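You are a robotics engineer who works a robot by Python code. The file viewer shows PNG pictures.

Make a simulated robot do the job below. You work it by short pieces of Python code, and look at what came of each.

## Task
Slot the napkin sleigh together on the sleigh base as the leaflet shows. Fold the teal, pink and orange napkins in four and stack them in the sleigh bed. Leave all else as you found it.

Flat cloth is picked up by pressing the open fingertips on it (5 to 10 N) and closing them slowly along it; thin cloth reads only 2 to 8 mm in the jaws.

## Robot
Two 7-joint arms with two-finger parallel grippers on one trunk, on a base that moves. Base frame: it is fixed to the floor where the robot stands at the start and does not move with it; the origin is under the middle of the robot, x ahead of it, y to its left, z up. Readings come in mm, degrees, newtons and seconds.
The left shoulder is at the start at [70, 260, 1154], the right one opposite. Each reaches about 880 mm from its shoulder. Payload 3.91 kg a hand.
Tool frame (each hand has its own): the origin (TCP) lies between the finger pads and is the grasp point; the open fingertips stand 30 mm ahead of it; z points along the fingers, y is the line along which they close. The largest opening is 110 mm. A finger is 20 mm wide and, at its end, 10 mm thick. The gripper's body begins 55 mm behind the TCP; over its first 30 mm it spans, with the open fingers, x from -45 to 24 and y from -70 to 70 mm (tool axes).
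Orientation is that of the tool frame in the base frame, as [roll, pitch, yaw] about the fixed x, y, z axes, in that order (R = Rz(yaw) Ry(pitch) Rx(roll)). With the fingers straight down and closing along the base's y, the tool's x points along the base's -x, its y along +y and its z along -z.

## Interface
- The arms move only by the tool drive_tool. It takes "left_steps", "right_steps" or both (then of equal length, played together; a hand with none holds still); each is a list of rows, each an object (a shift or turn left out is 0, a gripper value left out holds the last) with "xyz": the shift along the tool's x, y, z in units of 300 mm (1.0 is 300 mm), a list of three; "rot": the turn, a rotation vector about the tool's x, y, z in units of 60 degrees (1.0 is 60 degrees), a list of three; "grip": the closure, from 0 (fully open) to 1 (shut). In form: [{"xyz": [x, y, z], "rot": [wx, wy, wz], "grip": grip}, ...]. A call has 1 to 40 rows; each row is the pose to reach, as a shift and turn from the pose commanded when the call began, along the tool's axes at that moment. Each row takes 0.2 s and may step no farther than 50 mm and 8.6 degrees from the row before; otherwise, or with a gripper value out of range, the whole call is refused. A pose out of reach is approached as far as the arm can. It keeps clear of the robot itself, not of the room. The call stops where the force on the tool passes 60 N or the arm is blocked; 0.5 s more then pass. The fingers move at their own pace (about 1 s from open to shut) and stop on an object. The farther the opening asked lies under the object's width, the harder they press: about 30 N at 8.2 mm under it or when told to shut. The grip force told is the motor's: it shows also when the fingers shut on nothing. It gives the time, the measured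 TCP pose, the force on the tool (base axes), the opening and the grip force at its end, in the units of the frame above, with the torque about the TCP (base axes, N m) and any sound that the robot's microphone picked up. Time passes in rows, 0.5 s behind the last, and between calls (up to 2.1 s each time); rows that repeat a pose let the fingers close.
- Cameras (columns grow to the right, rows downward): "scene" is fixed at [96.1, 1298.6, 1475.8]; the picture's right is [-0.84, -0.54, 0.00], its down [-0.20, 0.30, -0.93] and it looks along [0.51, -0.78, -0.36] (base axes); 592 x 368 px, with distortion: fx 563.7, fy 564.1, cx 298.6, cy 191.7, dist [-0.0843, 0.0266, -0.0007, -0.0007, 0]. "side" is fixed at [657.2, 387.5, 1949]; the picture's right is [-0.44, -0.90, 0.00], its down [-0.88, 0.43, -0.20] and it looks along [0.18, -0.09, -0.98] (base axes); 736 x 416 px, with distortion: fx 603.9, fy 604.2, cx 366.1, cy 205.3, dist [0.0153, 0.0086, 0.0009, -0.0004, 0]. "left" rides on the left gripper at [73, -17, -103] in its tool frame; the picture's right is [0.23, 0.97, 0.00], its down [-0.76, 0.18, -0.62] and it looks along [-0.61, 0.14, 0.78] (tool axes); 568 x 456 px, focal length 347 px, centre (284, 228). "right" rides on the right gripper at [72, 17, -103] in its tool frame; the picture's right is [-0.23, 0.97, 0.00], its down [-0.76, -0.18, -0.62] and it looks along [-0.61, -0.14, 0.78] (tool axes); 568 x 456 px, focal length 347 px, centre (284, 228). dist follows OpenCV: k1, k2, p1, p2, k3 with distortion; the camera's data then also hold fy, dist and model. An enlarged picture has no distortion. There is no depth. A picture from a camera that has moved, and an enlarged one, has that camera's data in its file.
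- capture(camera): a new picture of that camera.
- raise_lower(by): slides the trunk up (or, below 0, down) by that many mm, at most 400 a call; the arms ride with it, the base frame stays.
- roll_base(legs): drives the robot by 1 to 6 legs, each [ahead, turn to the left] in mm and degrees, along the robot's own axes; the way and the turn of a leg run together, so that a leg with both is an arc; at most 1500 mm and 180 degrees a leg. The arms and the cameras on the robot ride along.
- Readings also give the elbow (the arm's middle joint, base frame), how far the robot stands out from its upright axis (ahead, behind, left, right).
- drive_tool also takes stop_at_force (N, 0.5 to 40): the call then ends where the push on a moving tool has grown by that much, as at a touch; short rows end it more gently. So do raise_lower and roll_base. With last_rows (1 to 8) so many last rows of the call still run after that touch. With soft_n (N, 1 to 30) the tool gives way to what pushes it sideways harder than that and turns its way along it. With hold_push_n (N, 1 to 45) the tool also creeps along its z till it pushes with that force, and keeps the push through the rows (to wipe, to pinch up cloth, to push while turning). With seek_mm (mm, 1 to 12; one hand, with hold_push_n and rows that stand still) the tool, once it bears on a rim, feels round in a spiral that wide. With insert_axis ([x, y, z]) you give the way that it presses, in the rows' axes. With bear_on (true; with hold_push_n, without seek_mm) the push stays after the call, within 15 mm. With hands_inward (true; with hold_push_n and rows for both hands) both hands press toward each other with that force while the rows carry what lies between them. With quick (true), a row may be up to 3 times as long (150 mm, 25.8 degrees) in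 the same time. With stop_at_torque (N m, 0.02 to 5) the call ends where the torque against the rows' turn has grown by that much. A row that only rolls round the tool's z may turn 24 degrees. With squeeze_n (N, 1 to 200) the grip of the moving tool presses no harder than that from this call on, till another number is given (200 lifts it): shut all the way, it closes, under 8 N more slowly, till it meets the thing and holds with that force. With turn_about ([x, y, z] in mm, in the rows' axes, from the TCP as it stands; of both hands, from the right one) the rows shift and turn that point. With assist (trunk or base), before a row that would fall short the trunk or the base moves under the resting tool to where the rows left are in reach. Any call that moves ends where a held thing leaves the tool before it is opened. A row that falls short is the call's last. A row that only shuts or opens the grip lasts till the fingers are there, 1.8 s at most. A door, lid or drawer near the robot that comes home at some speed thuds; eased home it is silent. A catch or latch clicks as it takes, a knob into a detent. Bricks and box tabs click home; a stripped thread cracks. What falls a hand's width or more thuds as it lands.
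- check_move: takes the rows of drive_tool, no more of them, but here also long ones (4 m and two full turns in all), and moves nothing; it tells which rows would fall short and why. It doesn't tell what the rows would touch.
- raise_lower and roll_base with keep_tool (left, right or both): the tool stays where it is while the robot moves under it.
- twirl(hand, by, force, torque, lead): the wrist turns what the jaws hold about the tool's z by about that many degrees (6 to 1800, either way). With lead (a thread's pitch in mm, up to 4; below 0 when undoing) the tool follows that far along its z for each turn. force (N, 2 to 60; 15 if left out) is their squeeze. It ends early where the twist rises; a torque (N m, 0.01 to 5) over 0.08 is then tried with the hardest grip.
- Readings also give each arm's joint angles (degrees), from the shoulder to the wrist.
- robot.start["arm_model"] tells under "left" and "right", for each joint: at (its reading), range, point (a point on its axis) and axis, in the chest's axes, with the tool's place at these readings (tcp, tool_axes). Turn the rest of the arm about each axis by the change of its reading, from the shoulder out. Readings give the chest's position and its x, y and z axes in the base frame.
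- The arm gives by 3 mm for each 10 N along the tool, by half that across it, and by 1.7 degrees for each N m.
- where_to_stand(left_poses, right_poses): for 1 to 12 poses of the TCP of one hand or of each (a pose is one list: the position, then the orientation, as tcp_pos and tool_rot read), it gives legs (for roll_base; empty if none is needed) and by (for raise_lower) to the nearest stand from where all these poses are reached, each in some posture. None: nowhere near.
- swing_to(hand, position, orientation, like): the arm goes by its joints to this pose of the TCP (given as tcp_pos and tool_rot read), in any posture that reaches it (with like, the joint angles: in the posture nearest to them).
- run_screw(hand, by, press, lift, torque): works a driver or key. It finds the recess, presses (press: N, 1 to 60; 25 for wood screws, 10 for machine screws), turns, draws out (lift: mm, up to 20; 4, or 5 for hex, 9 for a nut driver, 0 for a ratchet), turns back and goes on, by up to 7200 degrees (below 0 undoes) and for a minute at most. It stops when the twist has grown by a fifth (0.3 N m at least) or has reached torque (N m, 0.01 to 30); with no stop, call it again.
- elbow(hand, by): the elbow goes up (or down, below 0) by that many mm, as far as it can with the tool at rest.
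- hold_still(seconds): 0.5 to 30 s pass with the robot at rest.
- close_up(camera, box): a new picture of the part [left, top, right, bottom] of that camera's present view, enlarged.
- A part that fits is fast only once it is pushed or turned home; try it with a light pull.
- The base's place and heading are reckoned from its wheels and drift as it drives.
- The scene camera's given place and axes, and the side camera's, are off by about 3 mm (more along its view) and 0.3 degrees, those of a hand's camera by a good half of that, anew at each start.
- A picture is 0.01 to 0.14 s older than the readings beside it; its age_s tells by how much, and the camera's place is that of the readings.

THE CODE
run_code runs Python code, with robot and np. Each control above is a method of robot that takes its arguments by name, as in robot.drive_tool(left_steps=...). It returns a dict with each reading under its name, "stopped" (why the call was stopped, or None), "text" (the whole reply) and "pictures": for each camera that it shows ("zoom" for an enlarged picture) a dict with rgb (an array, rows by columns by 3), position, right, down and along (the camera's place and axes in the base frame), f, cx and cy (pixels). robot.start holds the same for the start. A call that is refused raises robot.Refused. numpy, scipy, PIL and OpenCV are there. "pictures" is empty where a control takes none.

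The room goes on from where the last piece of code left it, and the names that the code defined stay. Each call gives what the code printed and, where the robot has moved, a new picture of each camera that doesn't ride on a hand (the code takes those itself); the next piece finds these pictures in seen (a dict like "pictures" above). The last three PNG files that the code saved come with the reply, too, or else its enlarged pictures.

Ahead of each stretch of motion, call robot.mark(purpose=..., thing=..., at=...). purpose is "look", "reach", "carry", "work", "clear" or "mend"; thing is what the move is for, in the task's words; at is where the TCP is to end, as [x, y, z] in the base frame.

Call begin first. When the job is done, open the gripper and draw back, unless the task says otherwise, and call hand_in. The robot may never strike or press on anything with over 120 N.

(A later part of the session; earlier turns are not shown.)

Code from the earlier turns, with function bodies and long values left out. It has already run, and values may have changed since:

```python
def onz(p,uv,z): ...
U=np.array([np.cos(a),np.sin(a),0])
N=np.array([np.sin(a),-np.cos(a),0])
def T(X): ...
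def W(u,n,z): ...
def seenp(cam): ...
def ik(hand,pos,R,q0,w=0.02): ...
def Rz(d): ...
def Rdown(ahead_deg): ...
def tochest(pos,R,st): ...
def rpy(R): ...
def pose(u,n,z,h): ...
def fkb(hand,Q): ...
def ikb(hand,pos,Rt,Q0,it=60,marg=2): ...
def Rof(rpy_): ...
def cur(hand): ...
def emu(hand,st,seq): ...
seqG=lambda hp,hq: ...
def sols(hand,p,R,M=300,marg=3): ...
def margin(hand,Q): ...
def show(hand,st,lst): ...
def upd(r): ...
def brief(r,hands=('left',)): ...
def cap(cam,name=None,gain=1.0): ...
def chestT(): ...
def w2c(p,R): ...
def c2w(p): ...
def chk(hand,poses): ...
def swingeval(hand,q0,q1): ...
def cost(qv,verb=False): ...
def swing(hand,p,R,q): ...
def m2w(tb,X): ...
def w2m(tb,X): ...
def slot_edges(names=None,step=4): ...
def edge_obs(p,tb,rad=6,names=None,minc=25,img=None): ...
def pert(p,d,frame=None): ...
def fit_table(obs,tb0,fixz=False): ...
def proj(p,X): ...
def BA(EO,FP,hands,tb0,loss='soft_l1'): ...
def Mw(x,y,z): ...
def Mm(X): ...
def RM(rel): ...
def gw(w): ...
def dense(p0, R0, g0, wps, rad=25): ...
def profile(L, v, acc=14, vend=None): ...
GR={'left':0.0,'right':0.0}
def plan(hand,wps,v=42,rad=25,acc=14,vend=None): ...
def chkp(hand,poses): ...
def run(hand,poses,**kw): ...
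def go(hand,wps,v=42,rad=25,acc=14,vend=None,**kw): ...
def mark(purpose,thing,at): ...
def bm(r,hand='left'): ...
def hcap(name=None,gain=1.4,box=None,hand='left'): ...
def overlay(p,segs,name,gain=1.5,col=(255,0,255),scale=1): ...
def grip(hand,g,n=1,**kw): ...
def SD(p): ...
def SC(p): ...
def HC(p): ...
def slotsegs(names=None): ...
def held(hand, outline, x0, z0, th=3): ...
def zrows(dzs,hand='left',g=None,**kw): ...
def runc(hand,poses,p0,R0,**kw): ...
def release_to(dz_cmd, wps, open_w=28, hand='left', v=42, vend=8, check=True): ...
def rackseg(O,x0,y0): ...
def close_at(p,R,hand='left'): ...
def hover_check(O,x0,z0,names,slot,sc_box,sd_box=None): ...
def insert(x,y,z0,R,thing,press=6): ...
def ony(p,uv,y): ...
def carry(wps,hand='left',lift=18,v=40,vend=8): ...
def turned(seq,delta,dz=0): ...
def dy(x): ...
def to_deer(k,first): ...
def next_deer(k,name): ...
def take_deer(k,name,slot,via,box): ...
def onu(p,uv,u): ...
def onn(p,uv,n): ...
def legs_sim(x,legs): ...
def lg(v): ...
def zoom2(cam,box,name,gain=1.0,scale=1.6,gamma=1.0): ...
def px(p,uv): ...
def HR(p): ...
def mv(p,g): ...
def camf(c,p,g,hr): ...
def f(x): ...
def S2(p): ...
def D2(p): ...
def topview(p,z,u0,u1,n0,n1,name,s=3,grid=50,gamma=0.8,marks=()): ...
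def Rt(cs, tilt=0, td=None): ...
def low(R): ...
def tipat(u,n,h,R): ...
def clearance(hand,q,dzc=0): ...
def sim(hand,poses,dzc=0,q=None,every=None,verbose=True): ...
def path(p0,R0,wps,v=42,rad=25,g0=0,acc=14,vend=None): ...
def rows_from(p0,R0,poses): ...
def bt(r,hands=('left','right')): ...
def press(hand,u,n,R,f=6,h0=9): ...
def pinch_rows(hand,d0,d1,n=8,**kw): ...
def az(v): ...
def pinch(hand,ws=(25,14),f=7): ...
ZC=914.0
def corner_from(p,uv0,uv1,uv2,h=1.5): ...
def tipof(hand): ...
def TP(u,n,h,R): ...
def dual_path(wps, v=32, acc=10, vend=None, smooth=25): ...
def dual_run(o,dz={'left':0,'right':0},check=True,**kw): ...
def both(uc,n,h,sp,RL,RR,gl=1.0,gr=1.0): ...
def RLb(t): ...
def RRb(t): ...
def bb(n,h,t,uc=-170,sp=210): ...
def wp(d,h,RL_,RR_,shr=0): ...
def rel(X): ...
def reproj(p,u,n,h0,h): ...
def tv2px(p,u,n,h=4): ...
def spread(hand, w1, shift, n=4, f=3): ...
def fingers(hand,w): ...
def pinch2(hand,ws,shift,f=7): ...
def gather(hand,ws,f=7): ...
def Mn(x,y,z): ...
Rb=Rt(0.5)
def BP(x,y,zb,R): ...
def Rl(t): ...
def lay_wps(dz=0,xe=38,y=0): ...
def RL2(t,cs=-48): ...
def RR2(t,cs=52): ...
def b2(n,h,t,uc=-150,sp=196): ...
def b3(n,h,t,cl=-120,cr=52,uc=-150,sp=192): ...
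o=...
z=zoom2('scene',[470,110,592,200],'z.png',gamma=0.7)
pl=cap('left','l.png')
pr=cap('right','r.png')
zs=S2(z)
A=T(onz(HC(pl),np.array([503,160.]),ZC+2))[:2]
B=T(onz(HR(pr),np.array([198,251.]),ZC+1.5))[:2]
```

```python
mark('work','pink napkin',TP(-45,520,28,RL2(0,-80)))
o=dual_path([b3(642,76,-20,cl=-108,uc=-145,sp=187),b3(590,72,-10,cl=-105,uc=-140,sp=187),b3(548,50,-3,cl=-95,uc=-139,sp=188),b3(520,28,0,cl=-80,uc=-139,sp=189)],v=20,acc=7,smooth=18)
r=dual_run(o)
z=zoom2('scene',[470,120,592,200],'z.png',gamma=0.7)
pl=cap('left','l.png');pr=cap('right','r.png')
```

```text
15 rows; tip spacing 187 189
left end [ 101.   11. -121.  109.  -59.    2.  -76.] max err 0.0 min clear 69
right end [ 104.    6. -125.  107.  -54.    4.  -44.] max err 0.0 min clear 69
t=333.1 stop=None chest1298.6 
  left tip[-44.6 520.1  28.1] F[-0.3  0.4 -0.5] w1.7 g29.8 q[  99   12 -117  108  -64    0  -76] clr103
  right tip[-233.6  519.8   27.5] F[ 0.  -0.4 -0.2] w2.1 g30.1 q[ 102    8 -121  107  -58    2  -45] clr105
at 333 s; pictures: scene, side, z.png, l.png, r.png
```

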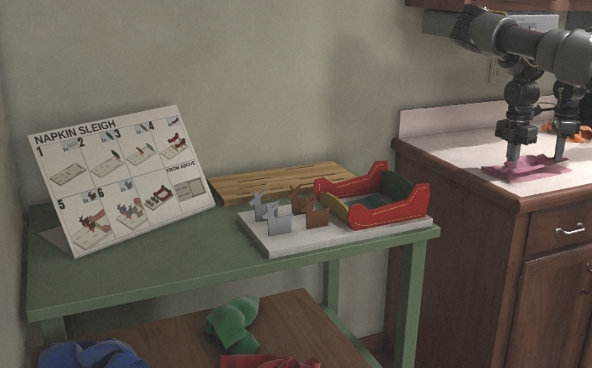

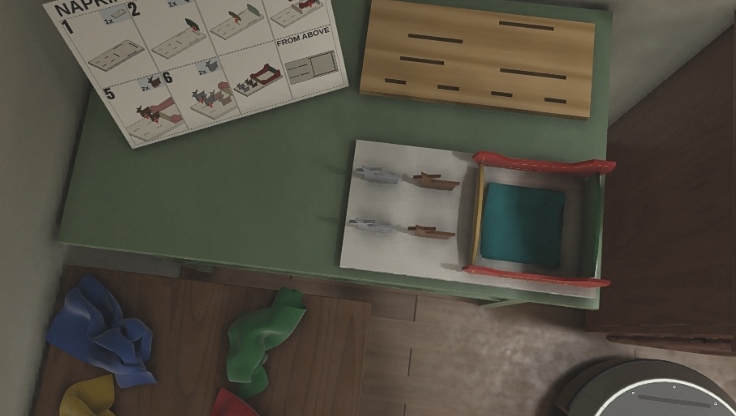

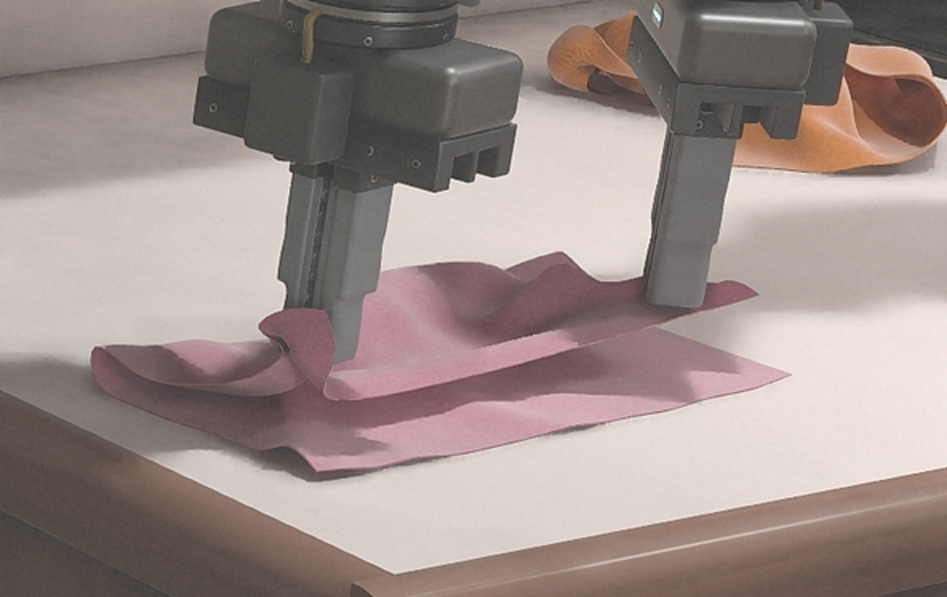

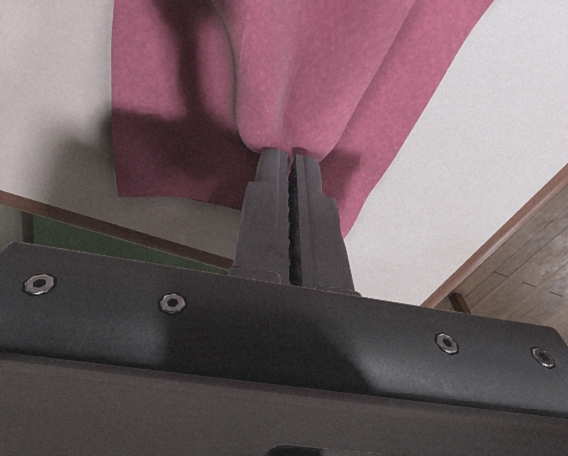

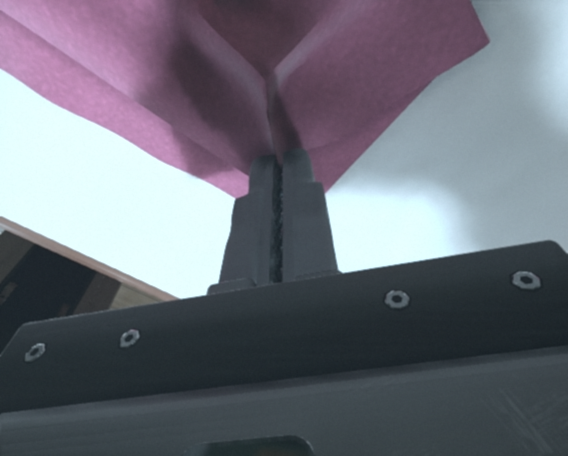

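```python
zs=S2(z);zs['sc']=z['sc']
print('scene corners',[np.round(T(onz(zs,px(z,uv),ZC+1.5))[:2],1) for uv in [(318,472),(791,375)]])
print('left: fold corner',np.round(T(onz(HC(pl),np.array([118,197.]),ZC+10))[:2],1),'fold',np.round(T(onz(HC(pl),np.array([113,60.]),ZC+10))[:2],1),'near edge',[np.round(T(onz(HC(pl),np.array(uv,float),ZC+1.5))[:2],1) for uv in [(348,232),(420,120),(490,3)]])
print('right: fold corner',np.round(T(onz(HR(pr),np.array([489,43.]),ZC+10))[:2],1),'side',np.round(T(onz(HR(pr),np.array([330,188.]),ZC+1.5))[:2],1),'near edge',[np.round(T(onz(HR(pr),np.array(uv,float),ZC+1.5))[:2],1) for uv in [(235,197),(100,128),(0,68)]])
z2=zoom2('scene',[478,150,540,190],'z2.png',gamma=0.6)
```

```text
scene corners [array([ -2.7, 469.7]), array([-263.6,  482.3])]
left: fold corner [ 14. 591.] fold [-54.1 600.8] near edge [array([ -7.8, 463.9]), array([-81.1, 467. ]), array([-130.2,  470.9])]
right: fold corner [-267.3  606.7] side [-269.2  517.1] near edge [array([-233. ,  480.5]), array([-161.4,  472.8]), array([-118.3,  472.2])]
at 333 s; pictures: z2.png
```

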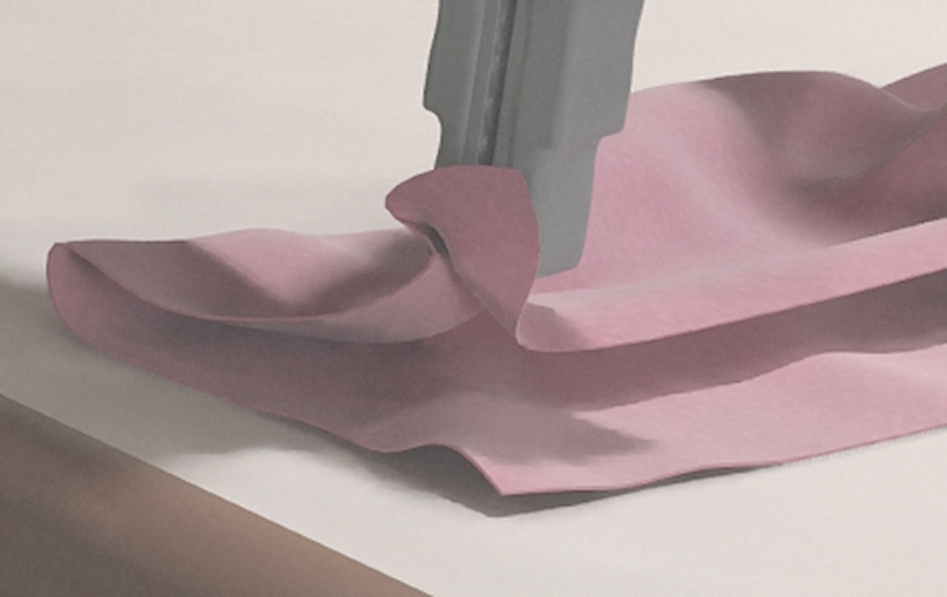

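```python
def spread2(wl,wr,sl,sr,n=4,f=3):
    st={}
    for h,w1,s in (('left',wl,sl),('right',wr,sr)):
        p,R=cur(h);g0=GR[h];d=s[0]*U+s[1]*N
        ps=[(p,R,g0)]*2+[(p+d*k/n,R,g0+(gw(w1)-g0)*k/n) for k in range(1,n+1)]+[(p+d,R,gw(w1))]
        st[h+'_steps']=rows_from(p,R,ps)
    r=upd(robot.drive_tool(**st,hold_push_n=f));GR['left']=gw(wl);GR['right']=gw(wr);bt(r);return r
mark('work','pink napkin',TP(-46,497,3,Rt(-48)))
o=dual_path([((-46,503,16,Rt(-58),1.0),(-232,515,15,Rt(51),1.0)),((-46,497,4,Rt(-48),1.0),(-231.5,513,4,Rt(51),1.0))],v=22,acc=9,smooth=10)
r=dual_run(o)
z=zoom2('scene',[470,120,592,200],'z0.png',gamma=0.7)
try:
    r=spread2(54,48,(20,-7),(-16,-9))
except robot.Refused as e:
    print('refused',e)
z=zoom2('scene',[470,120,592,200],'z.png',gamma=0.7)
pl=cap('left','l.png');pr=cap('right','r.png')
```

```text
10 rows; tip spacing 186 189
left end [  97.   11. -120.  111.  -61.   -3.  -41.] max err 0.0 min clear 104
right end [ 100.    6. -124.  107.  -56.    0.  -43.] max err 0.0 min clear 105
t=335.5 stop=None chest1300.2 
  left tip[-46.1 497.2   4.9] F[0.2 1.  4.7] w1.9 g30.5 q[  94   13 -116  111  -66   -5  -42] clr119
  right tip[-231.6  512.9    4.4] F[ 0.  -0.4  0.1] w2.1 g30.2 q[  98    7 -122  106  -58    0  -44] clr107
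t=337.4 stop=None chest1300.2 
  left tip[-25.9 490.2   3.6] F[-0.4  0.3 -0.2] w54.1 g0.1 q[  94   16 -116  114  -66   -6  -42] clr123
  right tip[-247.4  504.     2.1] F[ 0.1 -0.1  1.4] w48.1 g0.1 q[  98    9 -123  110  -58   -2  -44] clr111
at 337 s; pictures: scene, side, z.png, l.png, r.png
```

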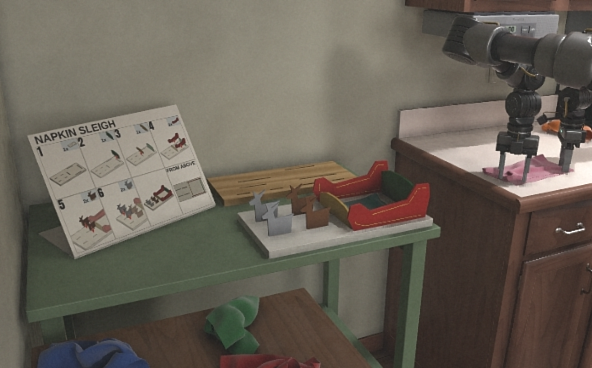

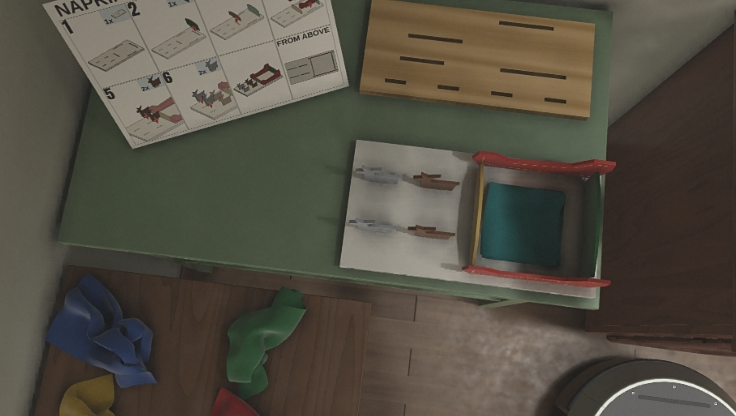

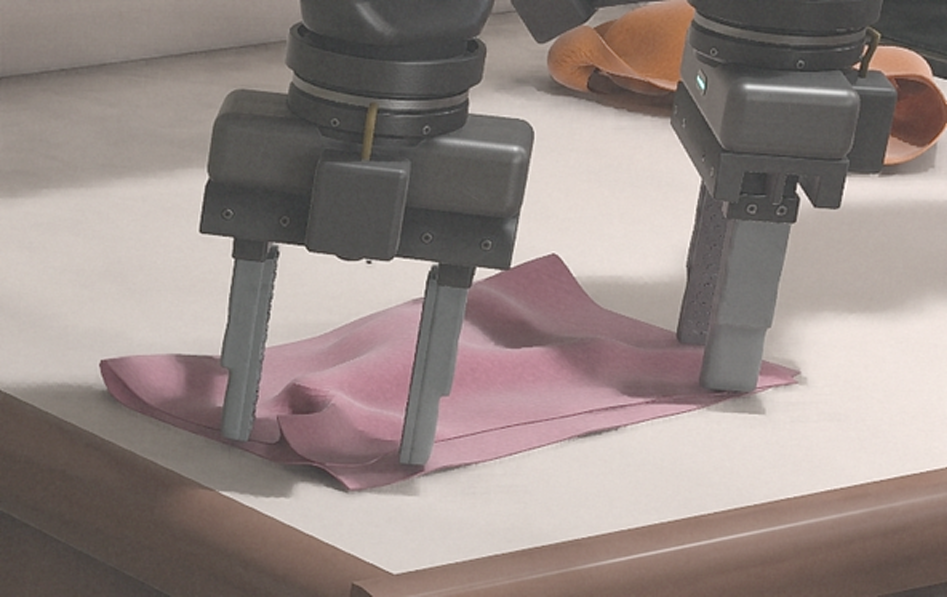

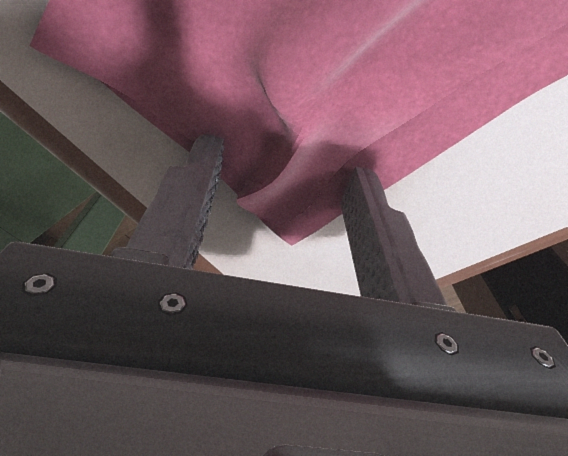

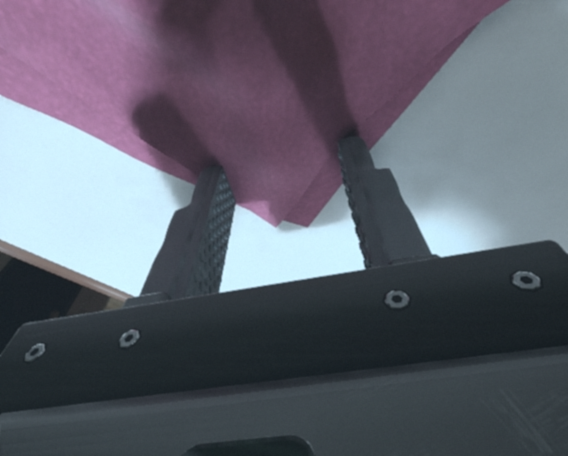

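```python
zo=zoom2('scene',[535,112,592,152],'z.png',gamma=0.7)
print(proj(S2(zo),W(-490,733.6,ZC+1.5))*zo['sc'])
z2=zoom2('left',[170,100,400,280],'z2.png',gamma=0.6)
```

```text
[[459.81 427.62]]
at 337 s; pictures: z.png, z2.png
```

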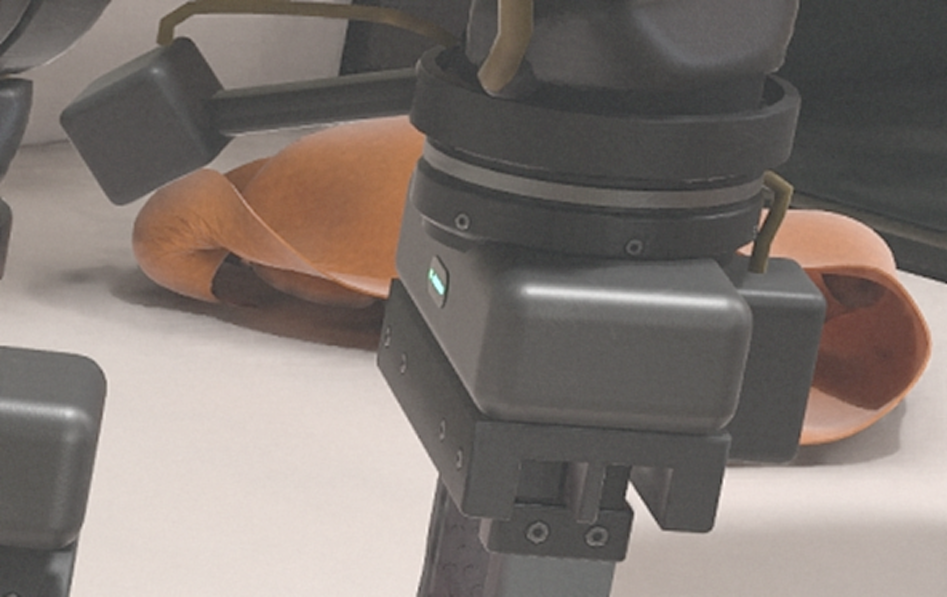

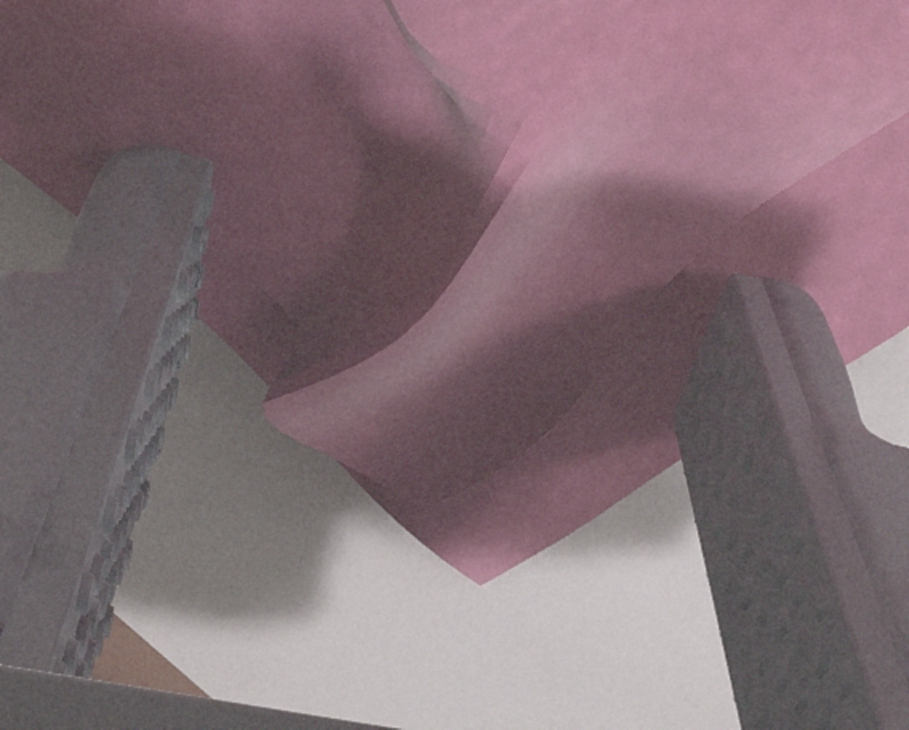

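```python
Rs=Rt(4.5)
mark('reach','pink napkin',TP(-132,562,140,Rs))
o=dual_path([((-26,490,42,Rt(-46),gw(54)),(-250,506,42,Rt(48),gw(48))),((-132,562,140,Rs,gw(96)),(-440,640,130,Rt(-35,20),gw(44)))],v=38,acc=10,smooth=20)
r=dual_run(o)
pl=cap('left','l.png');pr=cap('right','r.png')
topview(HC(pl),ZC+3,-310,40,430,660,'t.png',s=3,grid=20,gamma=0.7)
z=zoom2('scene',[470,110,592,200],'z.png',gamma=0.7)
```

```text
16 rows; tip spacing 222 318
left end [ 111.    0. -113.   93.  -66.   20.    7.] max err 0.0 min clear 63
right end [ 115.   28. -127.  106.  -67.   -4.   20.] max err 0.0 min clear 61
t=341.3 stop=None chest1299.0 
  left tip[-132.6  562.2  139.9] F[-0.4  0.3 -0.4] w97.1 g0.0 q[ 109    1 -110   93  -70   19    6] clr63
  right tip[-436.8  634.2  127. ] F[ 0.  -0.4 -0.1] w45.0 g0.0 q[ 112   29 -122  105  -72   -6   18] clr60
at 341 s; pictures: scene, side, r.png, t.png, z.png
```

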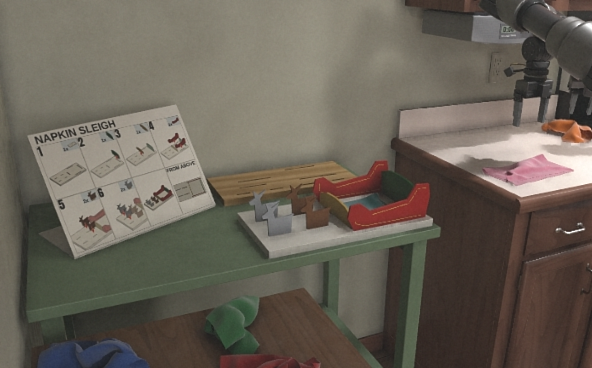

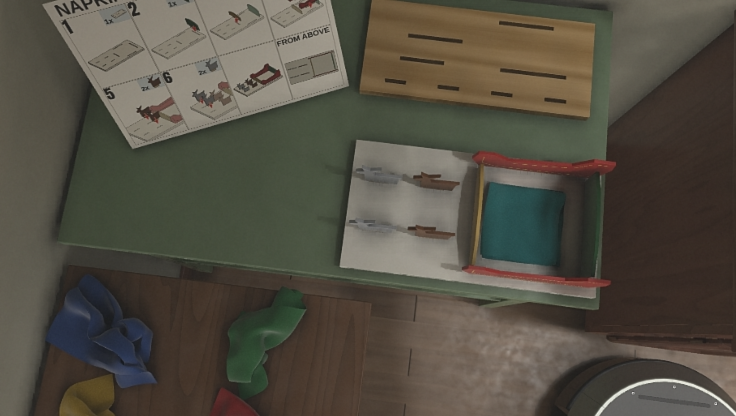

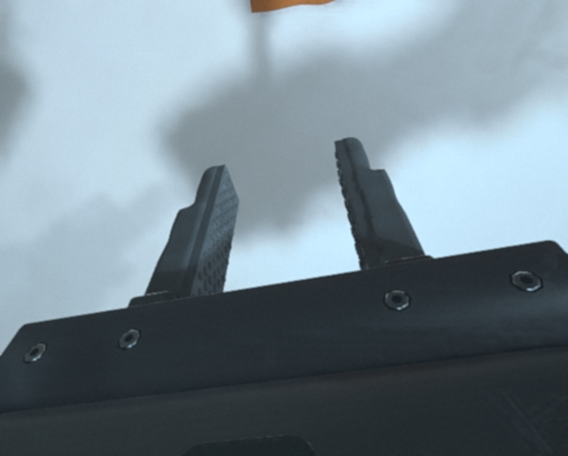

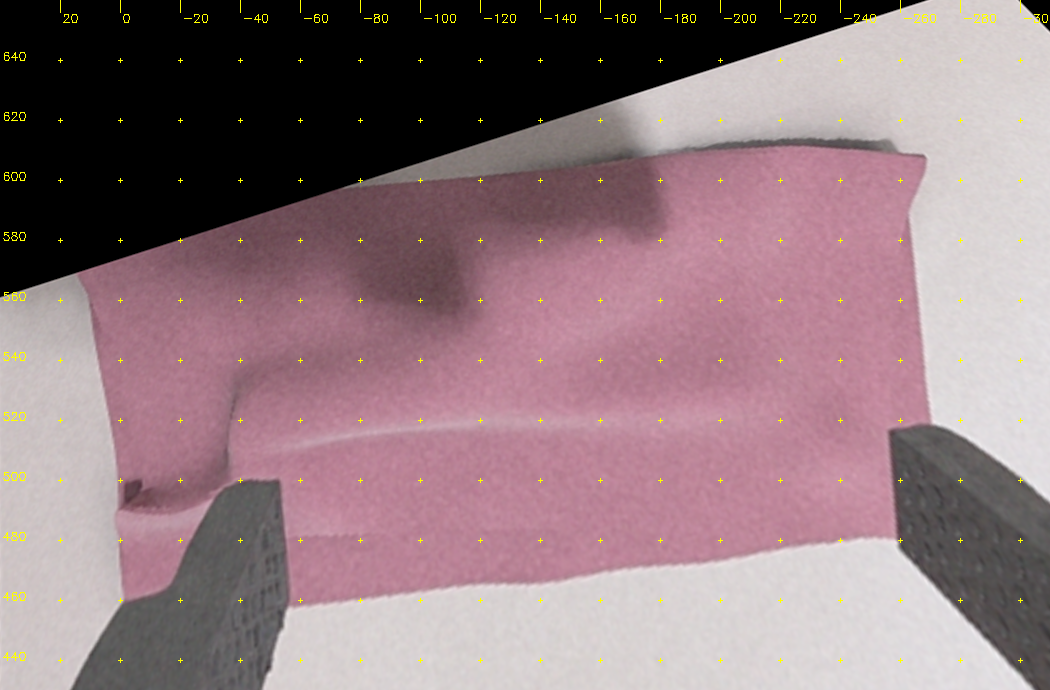

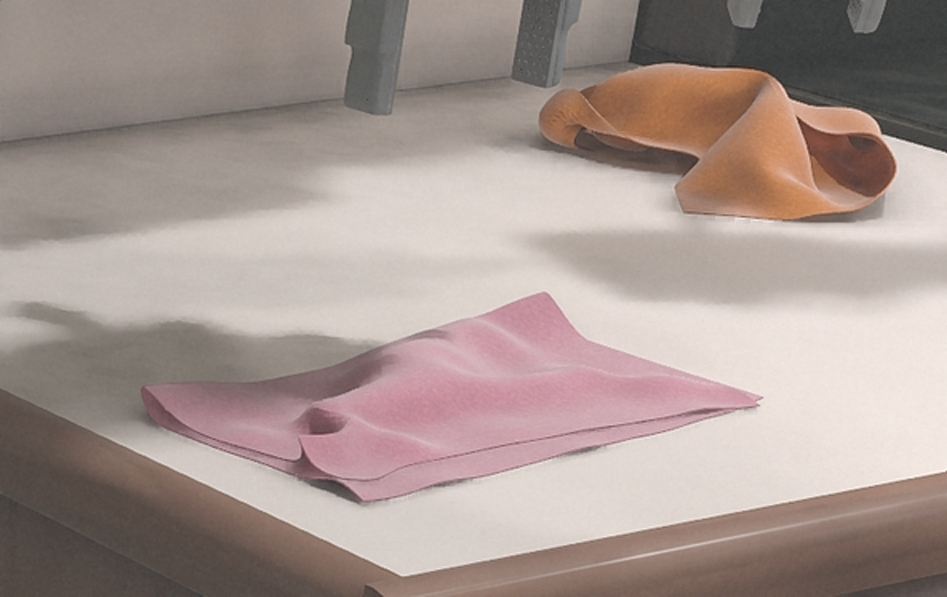

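```python
Rs=Rt(6.5);tg=(-124.6,590.5)
p0,R0=cur('left')
ps=path(p0,R0,[(TP(*tg,50,Rs),Rs),(tipat(*tg,12,Rs),Rs)],v=35,g0=GR['left'])
sim('left',ps)
mark('work','pink napkin',tipat(*tg,2,Rs))
r=run('left',ps)
pl=cap('left')
topview(HC(pl),ZC+6,-220,-20,520,640,'t.png',s=4,grid=20,gamma=0.6,marks=fingers('left',96))
bt(r,['left'])
```

```text
left end [  98.   -2. -122.   82.  -59.   12.    2.] max err 0.0 min clear 49
t=342.9 stop=None chest1299.0 
  left tip[-124.4  590.5   12.3] F[-0.3  0.5 -0.4] w97.1 g0.1 q[  96   -1 -118   81  -63    9   -1] clr56
at 343 s; pictures: scene, side, t.png
```

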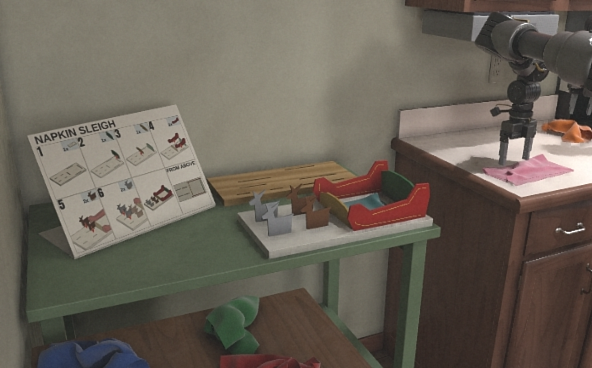

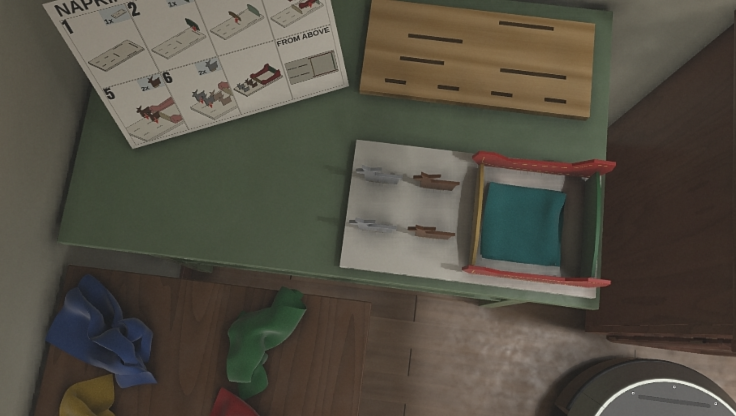

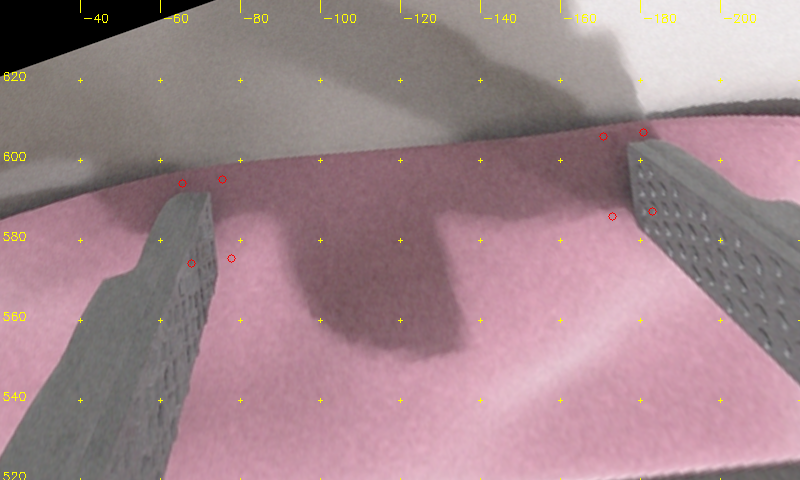

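```python
r=press('left',-124.4,592.5,Rs,f=4,h0=7)
r=gather('left',(88,79,70,61,52,43,34,25,16),f=8)
pl=cap('left','l0.png')
z=zoom2('scene',[470,125,590,200],'z.png',gamma=0.7)
```

```text
t=344.4 stop=stopped in row 5 (left hand): the force on the tool changed by as much as was asked; the commanded pose now lies on the row's line, as far along as the tool got chest1299.8 {'stopped in row 5 (left hand)': "the force on the tool changed by as much as was asked; the commanded pose now lies on the row's line, as far along as the tool got"}
  left tip[-125.   592.6    1.6] F[-0.5  0.1  0.4] w94.0 g0.0 q[  95   -2 -120   79  -61   10   -1] clr58
t=348.9 stop=None chest1299.9 
  left tip[-125.5  592.1    1.4] F[-0.4  0.5  7.7] w15.0 g2.5 q[  95   -2 -119   79  -62   10   -1] clr60
at 349 s; pictures: scene, side, l0.png, z.png
```

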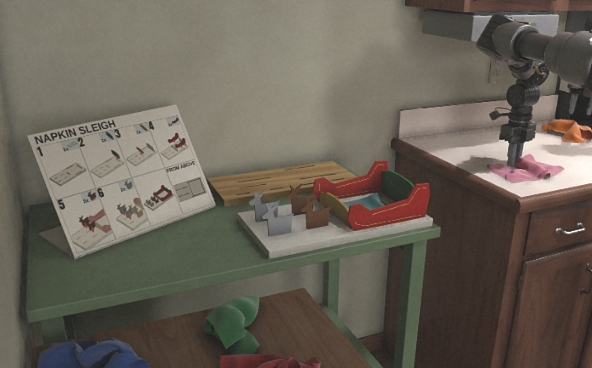

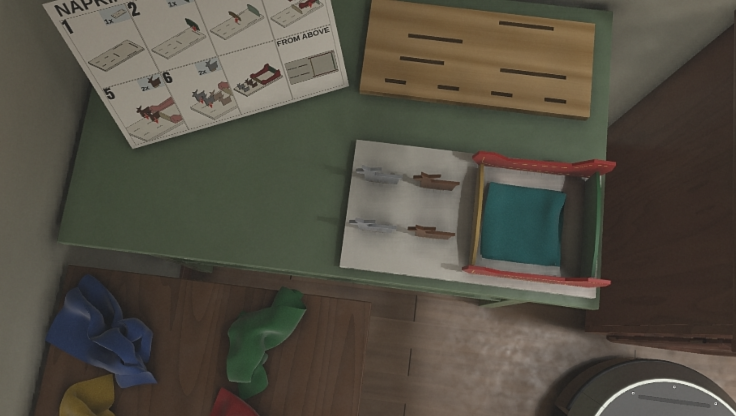

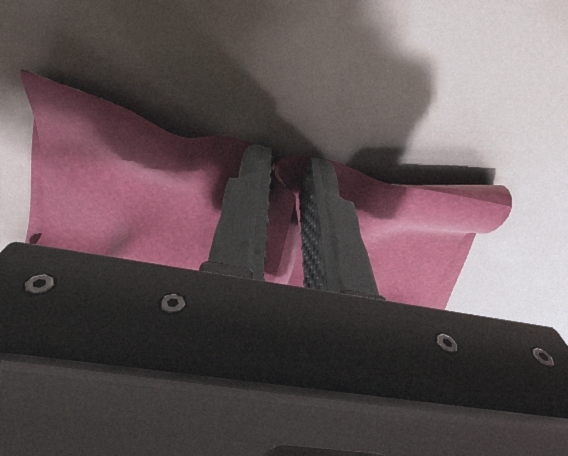

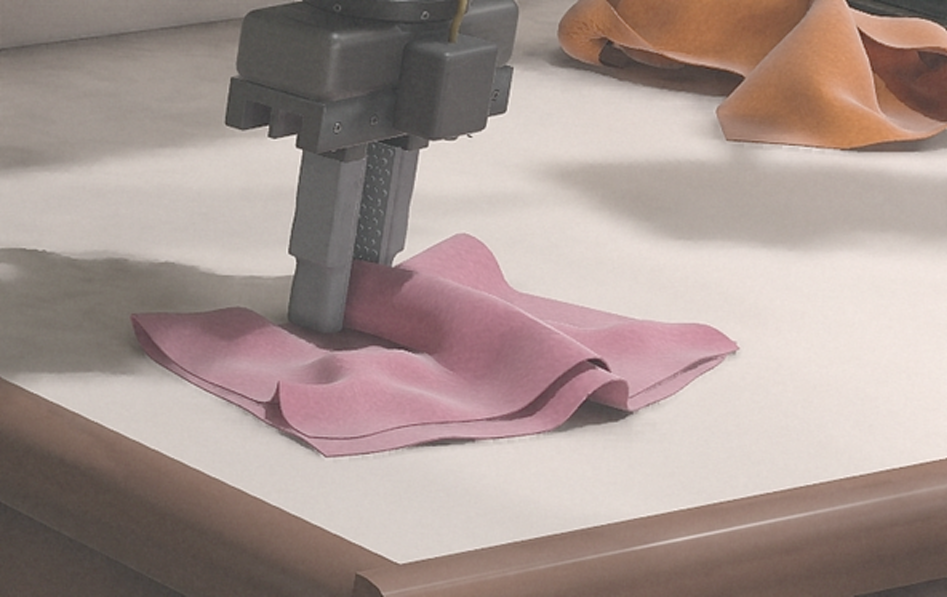

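```python
z=zoom2('scene',[505,150,567,189],'z.png',gamma=0.8,scale=2.0)
zs=S2(z);zs['sc']=z['sc']
c0=W(-125.5,592.1,ZC);ax=Rs[:,1]
for s in (0,30,60,90,120,130):
    q=np.array([-125.5,592.1])-s*np.array([np.sin(np.radians(6.5)),np.cos(np.radians(6.5))])
    print(s,[np.round(proj(zs,W(q[0],q[1],ZC+h))*z['sc'])[0] for h in (0,15,30)])
z1=zoom2('left',[200,100,400,300],'z1.png',gamma=0.5,scale=1.5)
```

```text
0 [array([163., 300.]), array([176., 216.]), array([189., 131.])]
30 [array([308., 351.]), array([322., 266.]), array([335., 180.])]
60 [array([458., 404.]), array([472., 317.]), array([486., 230.])]
90 [array([611., 458.]), array([626., 370.]), array([641., 282.])]
120 [array([770., 513.]), array([785., 425.]), array([801., 335.])]
130 [array([824., 532.]), array([840., 443.]), array([856., 353.])]
at 349 s; pictures: z.png, z1.png
```

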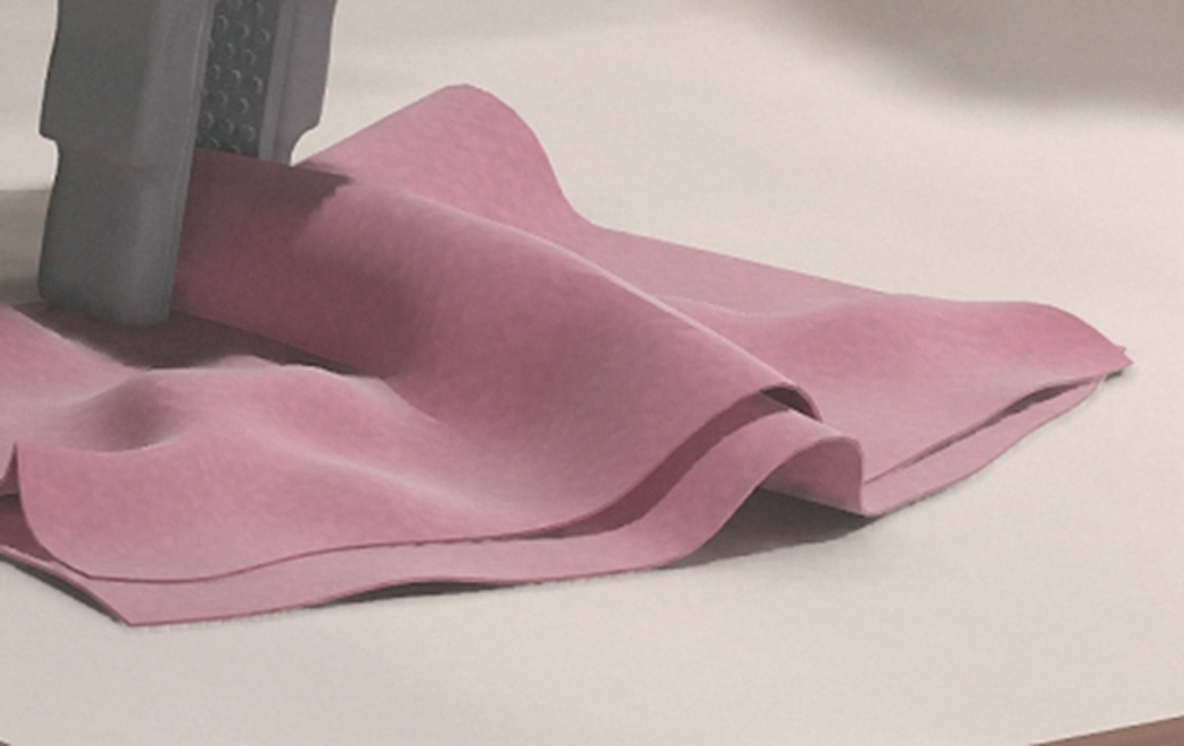

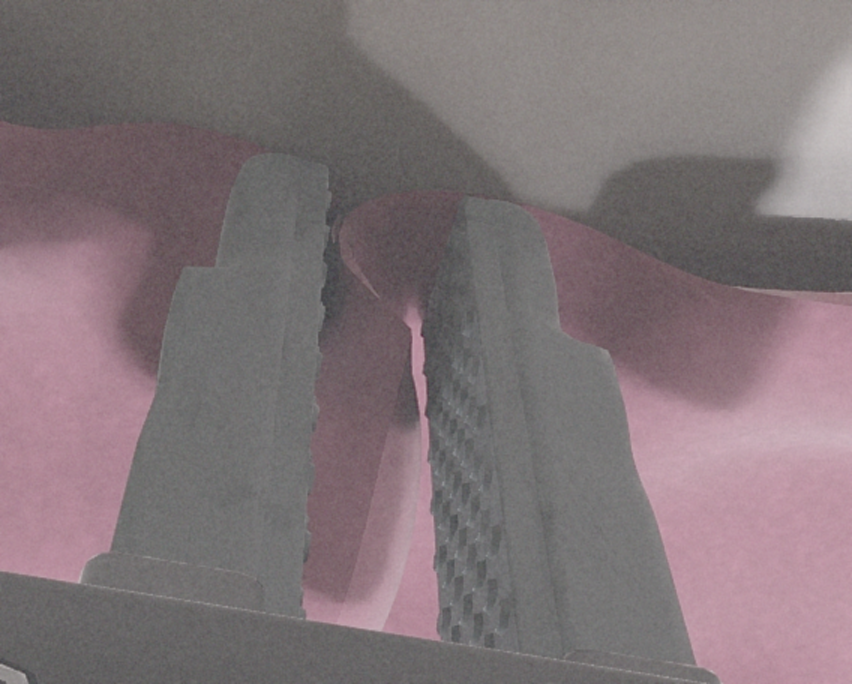

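```python
d=np.array([np.sin(np.radians(6.5)),np.cos(np.radians(6.5))]);c=np.array([-125.5,592.1])
p0,R0=cur('left')
tg=c-58*d
mark('reach','pink napkin',TP(*tg,4,Rs))
ps=path(p0,R0,[(TP(*(c-2*d),14,Rs),Rs,gw(20)),(TP(*(c-20*d),18,Rs),Rs,gw(40)),(TP(*(c-53*d),17,Rs),Rs,gw(44)),(TP(*tg,8,Rs),Rs,gw(44))],v=13,acc=5,rad=6,g0=GR['left'])
r=run('left',ps);bt(r,['left'])
pl=cap('left','l0.png')
z=zoom2('scene',[495,145,575,195],'z.png',gamma=0.8,scale=2.0)
```

```text
t=350.8 stop=None chest1299.9 
  left tip[-131.1  534.4    4.2] F[-0.3  0.4 -0.3] w44.1 g0.1 q[  95   -1 -116   93  -64    3   10] clr98
at 351 s; pictures: scene, side, l0.png, z.png
```

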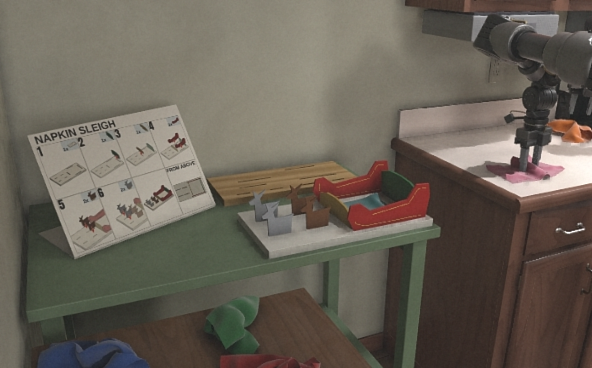

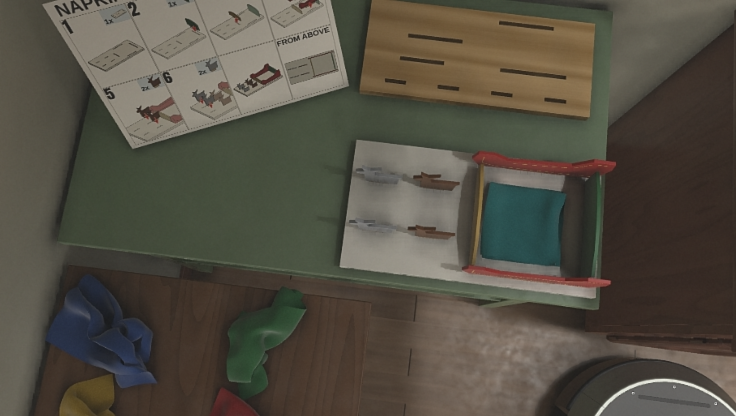

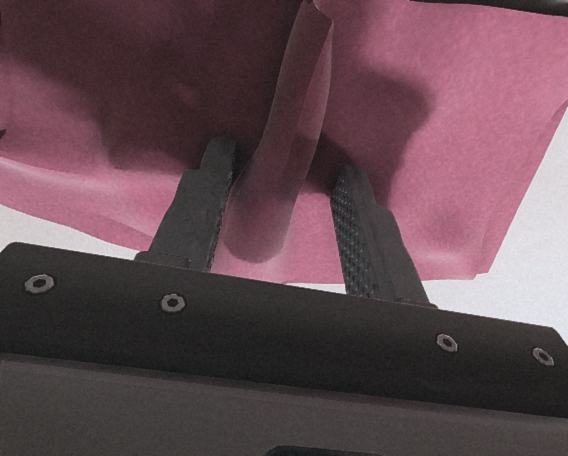

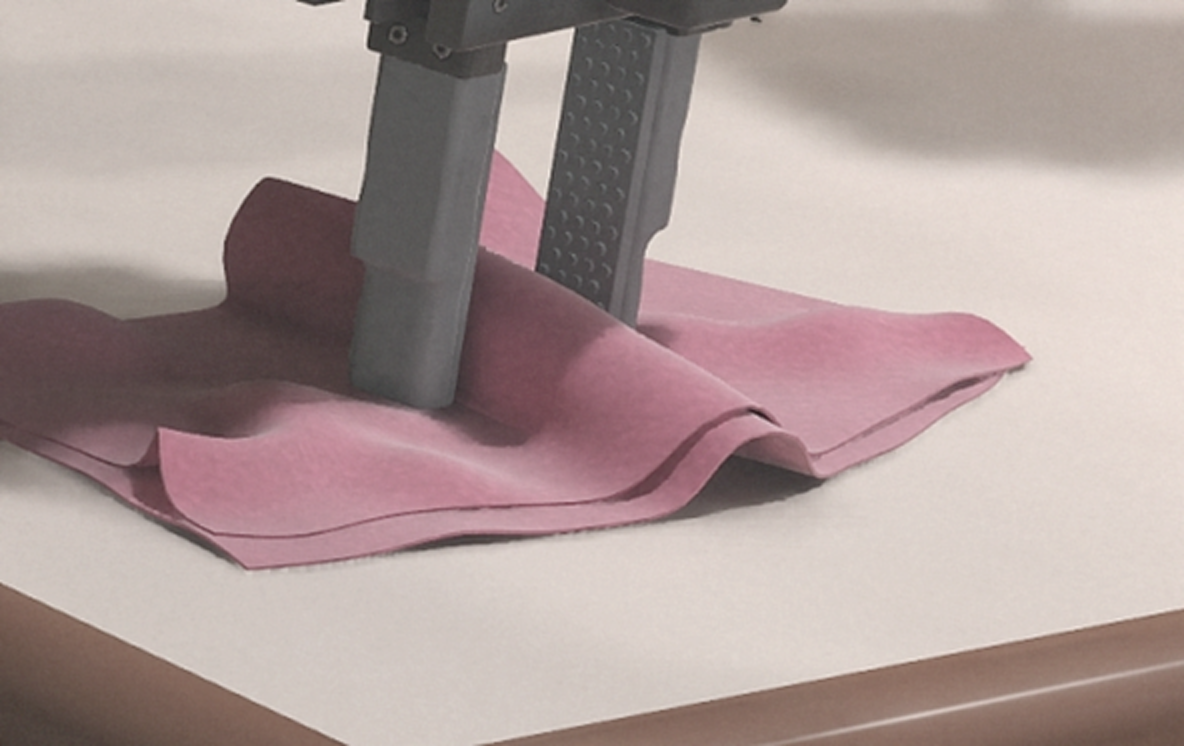

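```python
topview(HC(pl),ZC+3,-270,10,440,620,'t.png',s=4,grid=20,gamma=0.55,marks=fingers('left',44))
```

```text
at 351 s; pictures: t.png
```

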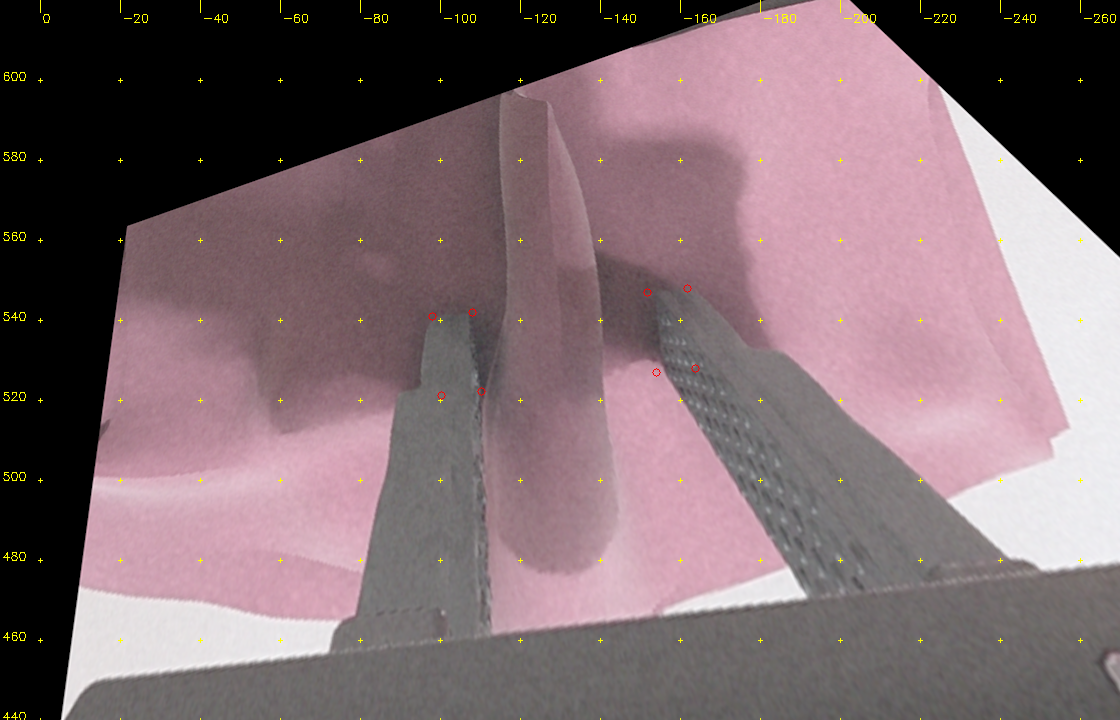

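```python
p0,R0=cur('left');dd=3.5*U-0.4*N
mark('work','pink napkin',p0+dd)
ps=[(p0+dd*0.6,R0,gw(36)),(p0+dd,R0,gw(27)),(p0+dd,R0,gw(16))]
r=run('left',ps)
r=upd(robot.drive_tool(left_steps=[{'grip':1.0}]));GR['left']=1.0;bt(r,['left'])
z=zoom2('scene',[495,145,575,195],'z.png',gamma=0.8,scale=2.0)
```

```text
t=353.1 stop=None chest1299.9 
  left tip[-127.2  534.3    4.8] F[-0.4  0.3  0.8] w2.7 g29.6 q[  95    0 -116   94  -64    3    9] clr98
at 353 s; pictures: scene, side, z.png
```

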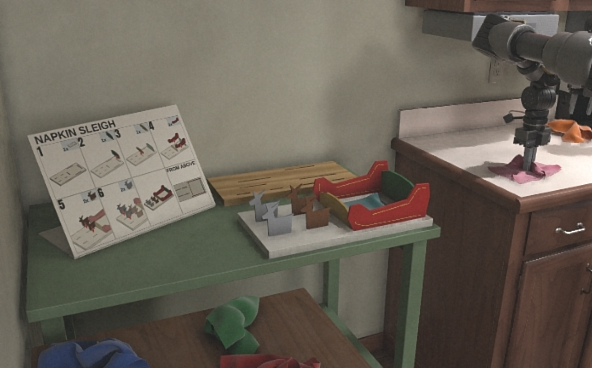

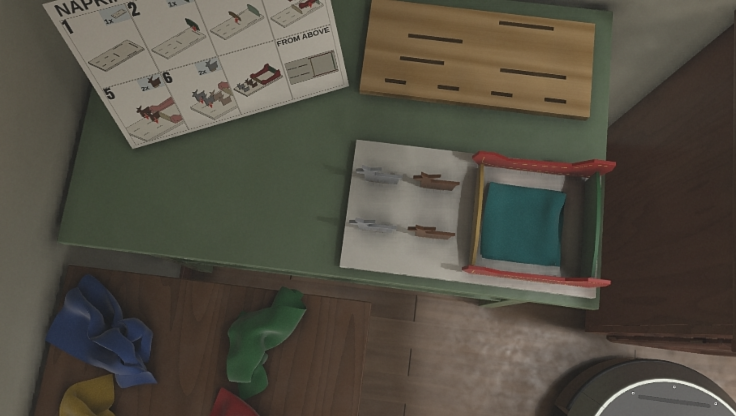

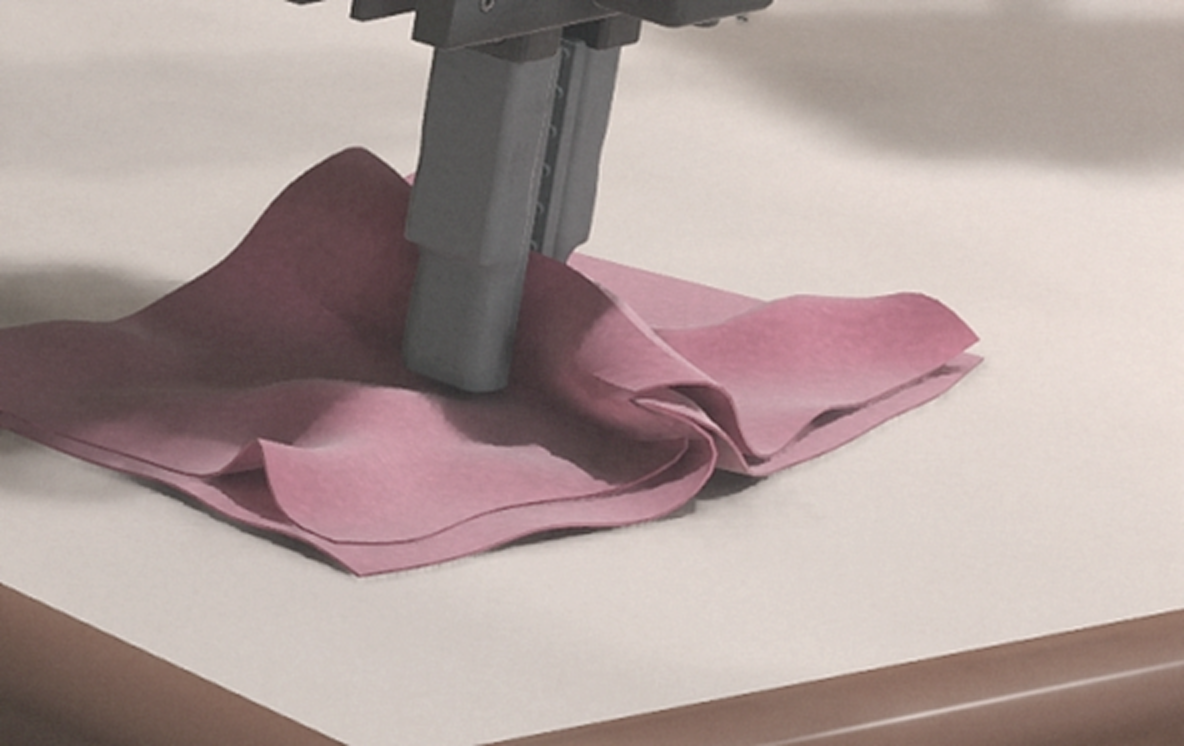

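```python
p0,R0=cur('left')
mark('carry','pink napkin',TP(235,541,150,Rb))
ps=path(p0,R0,[(TP(-127,534,80,Rs),Rs)],v=20,acc=7,g0=1.0)
r=run('left',ps);bt(r,['left'])
z=zoom2('scene',[490,125,590,195],'z.png',gamma=0.8,scale=2.0)
```

```text
t=354.9 stop=None chest1299.0 
  left tip[-127.4  534.5   79.2] F[-0.3  0.2 -0.6] w2.7 g29.9 q[ 103    1 -112   98  -67   10   12] clr95
at 355 s; pictures: scene, side, z.png
```

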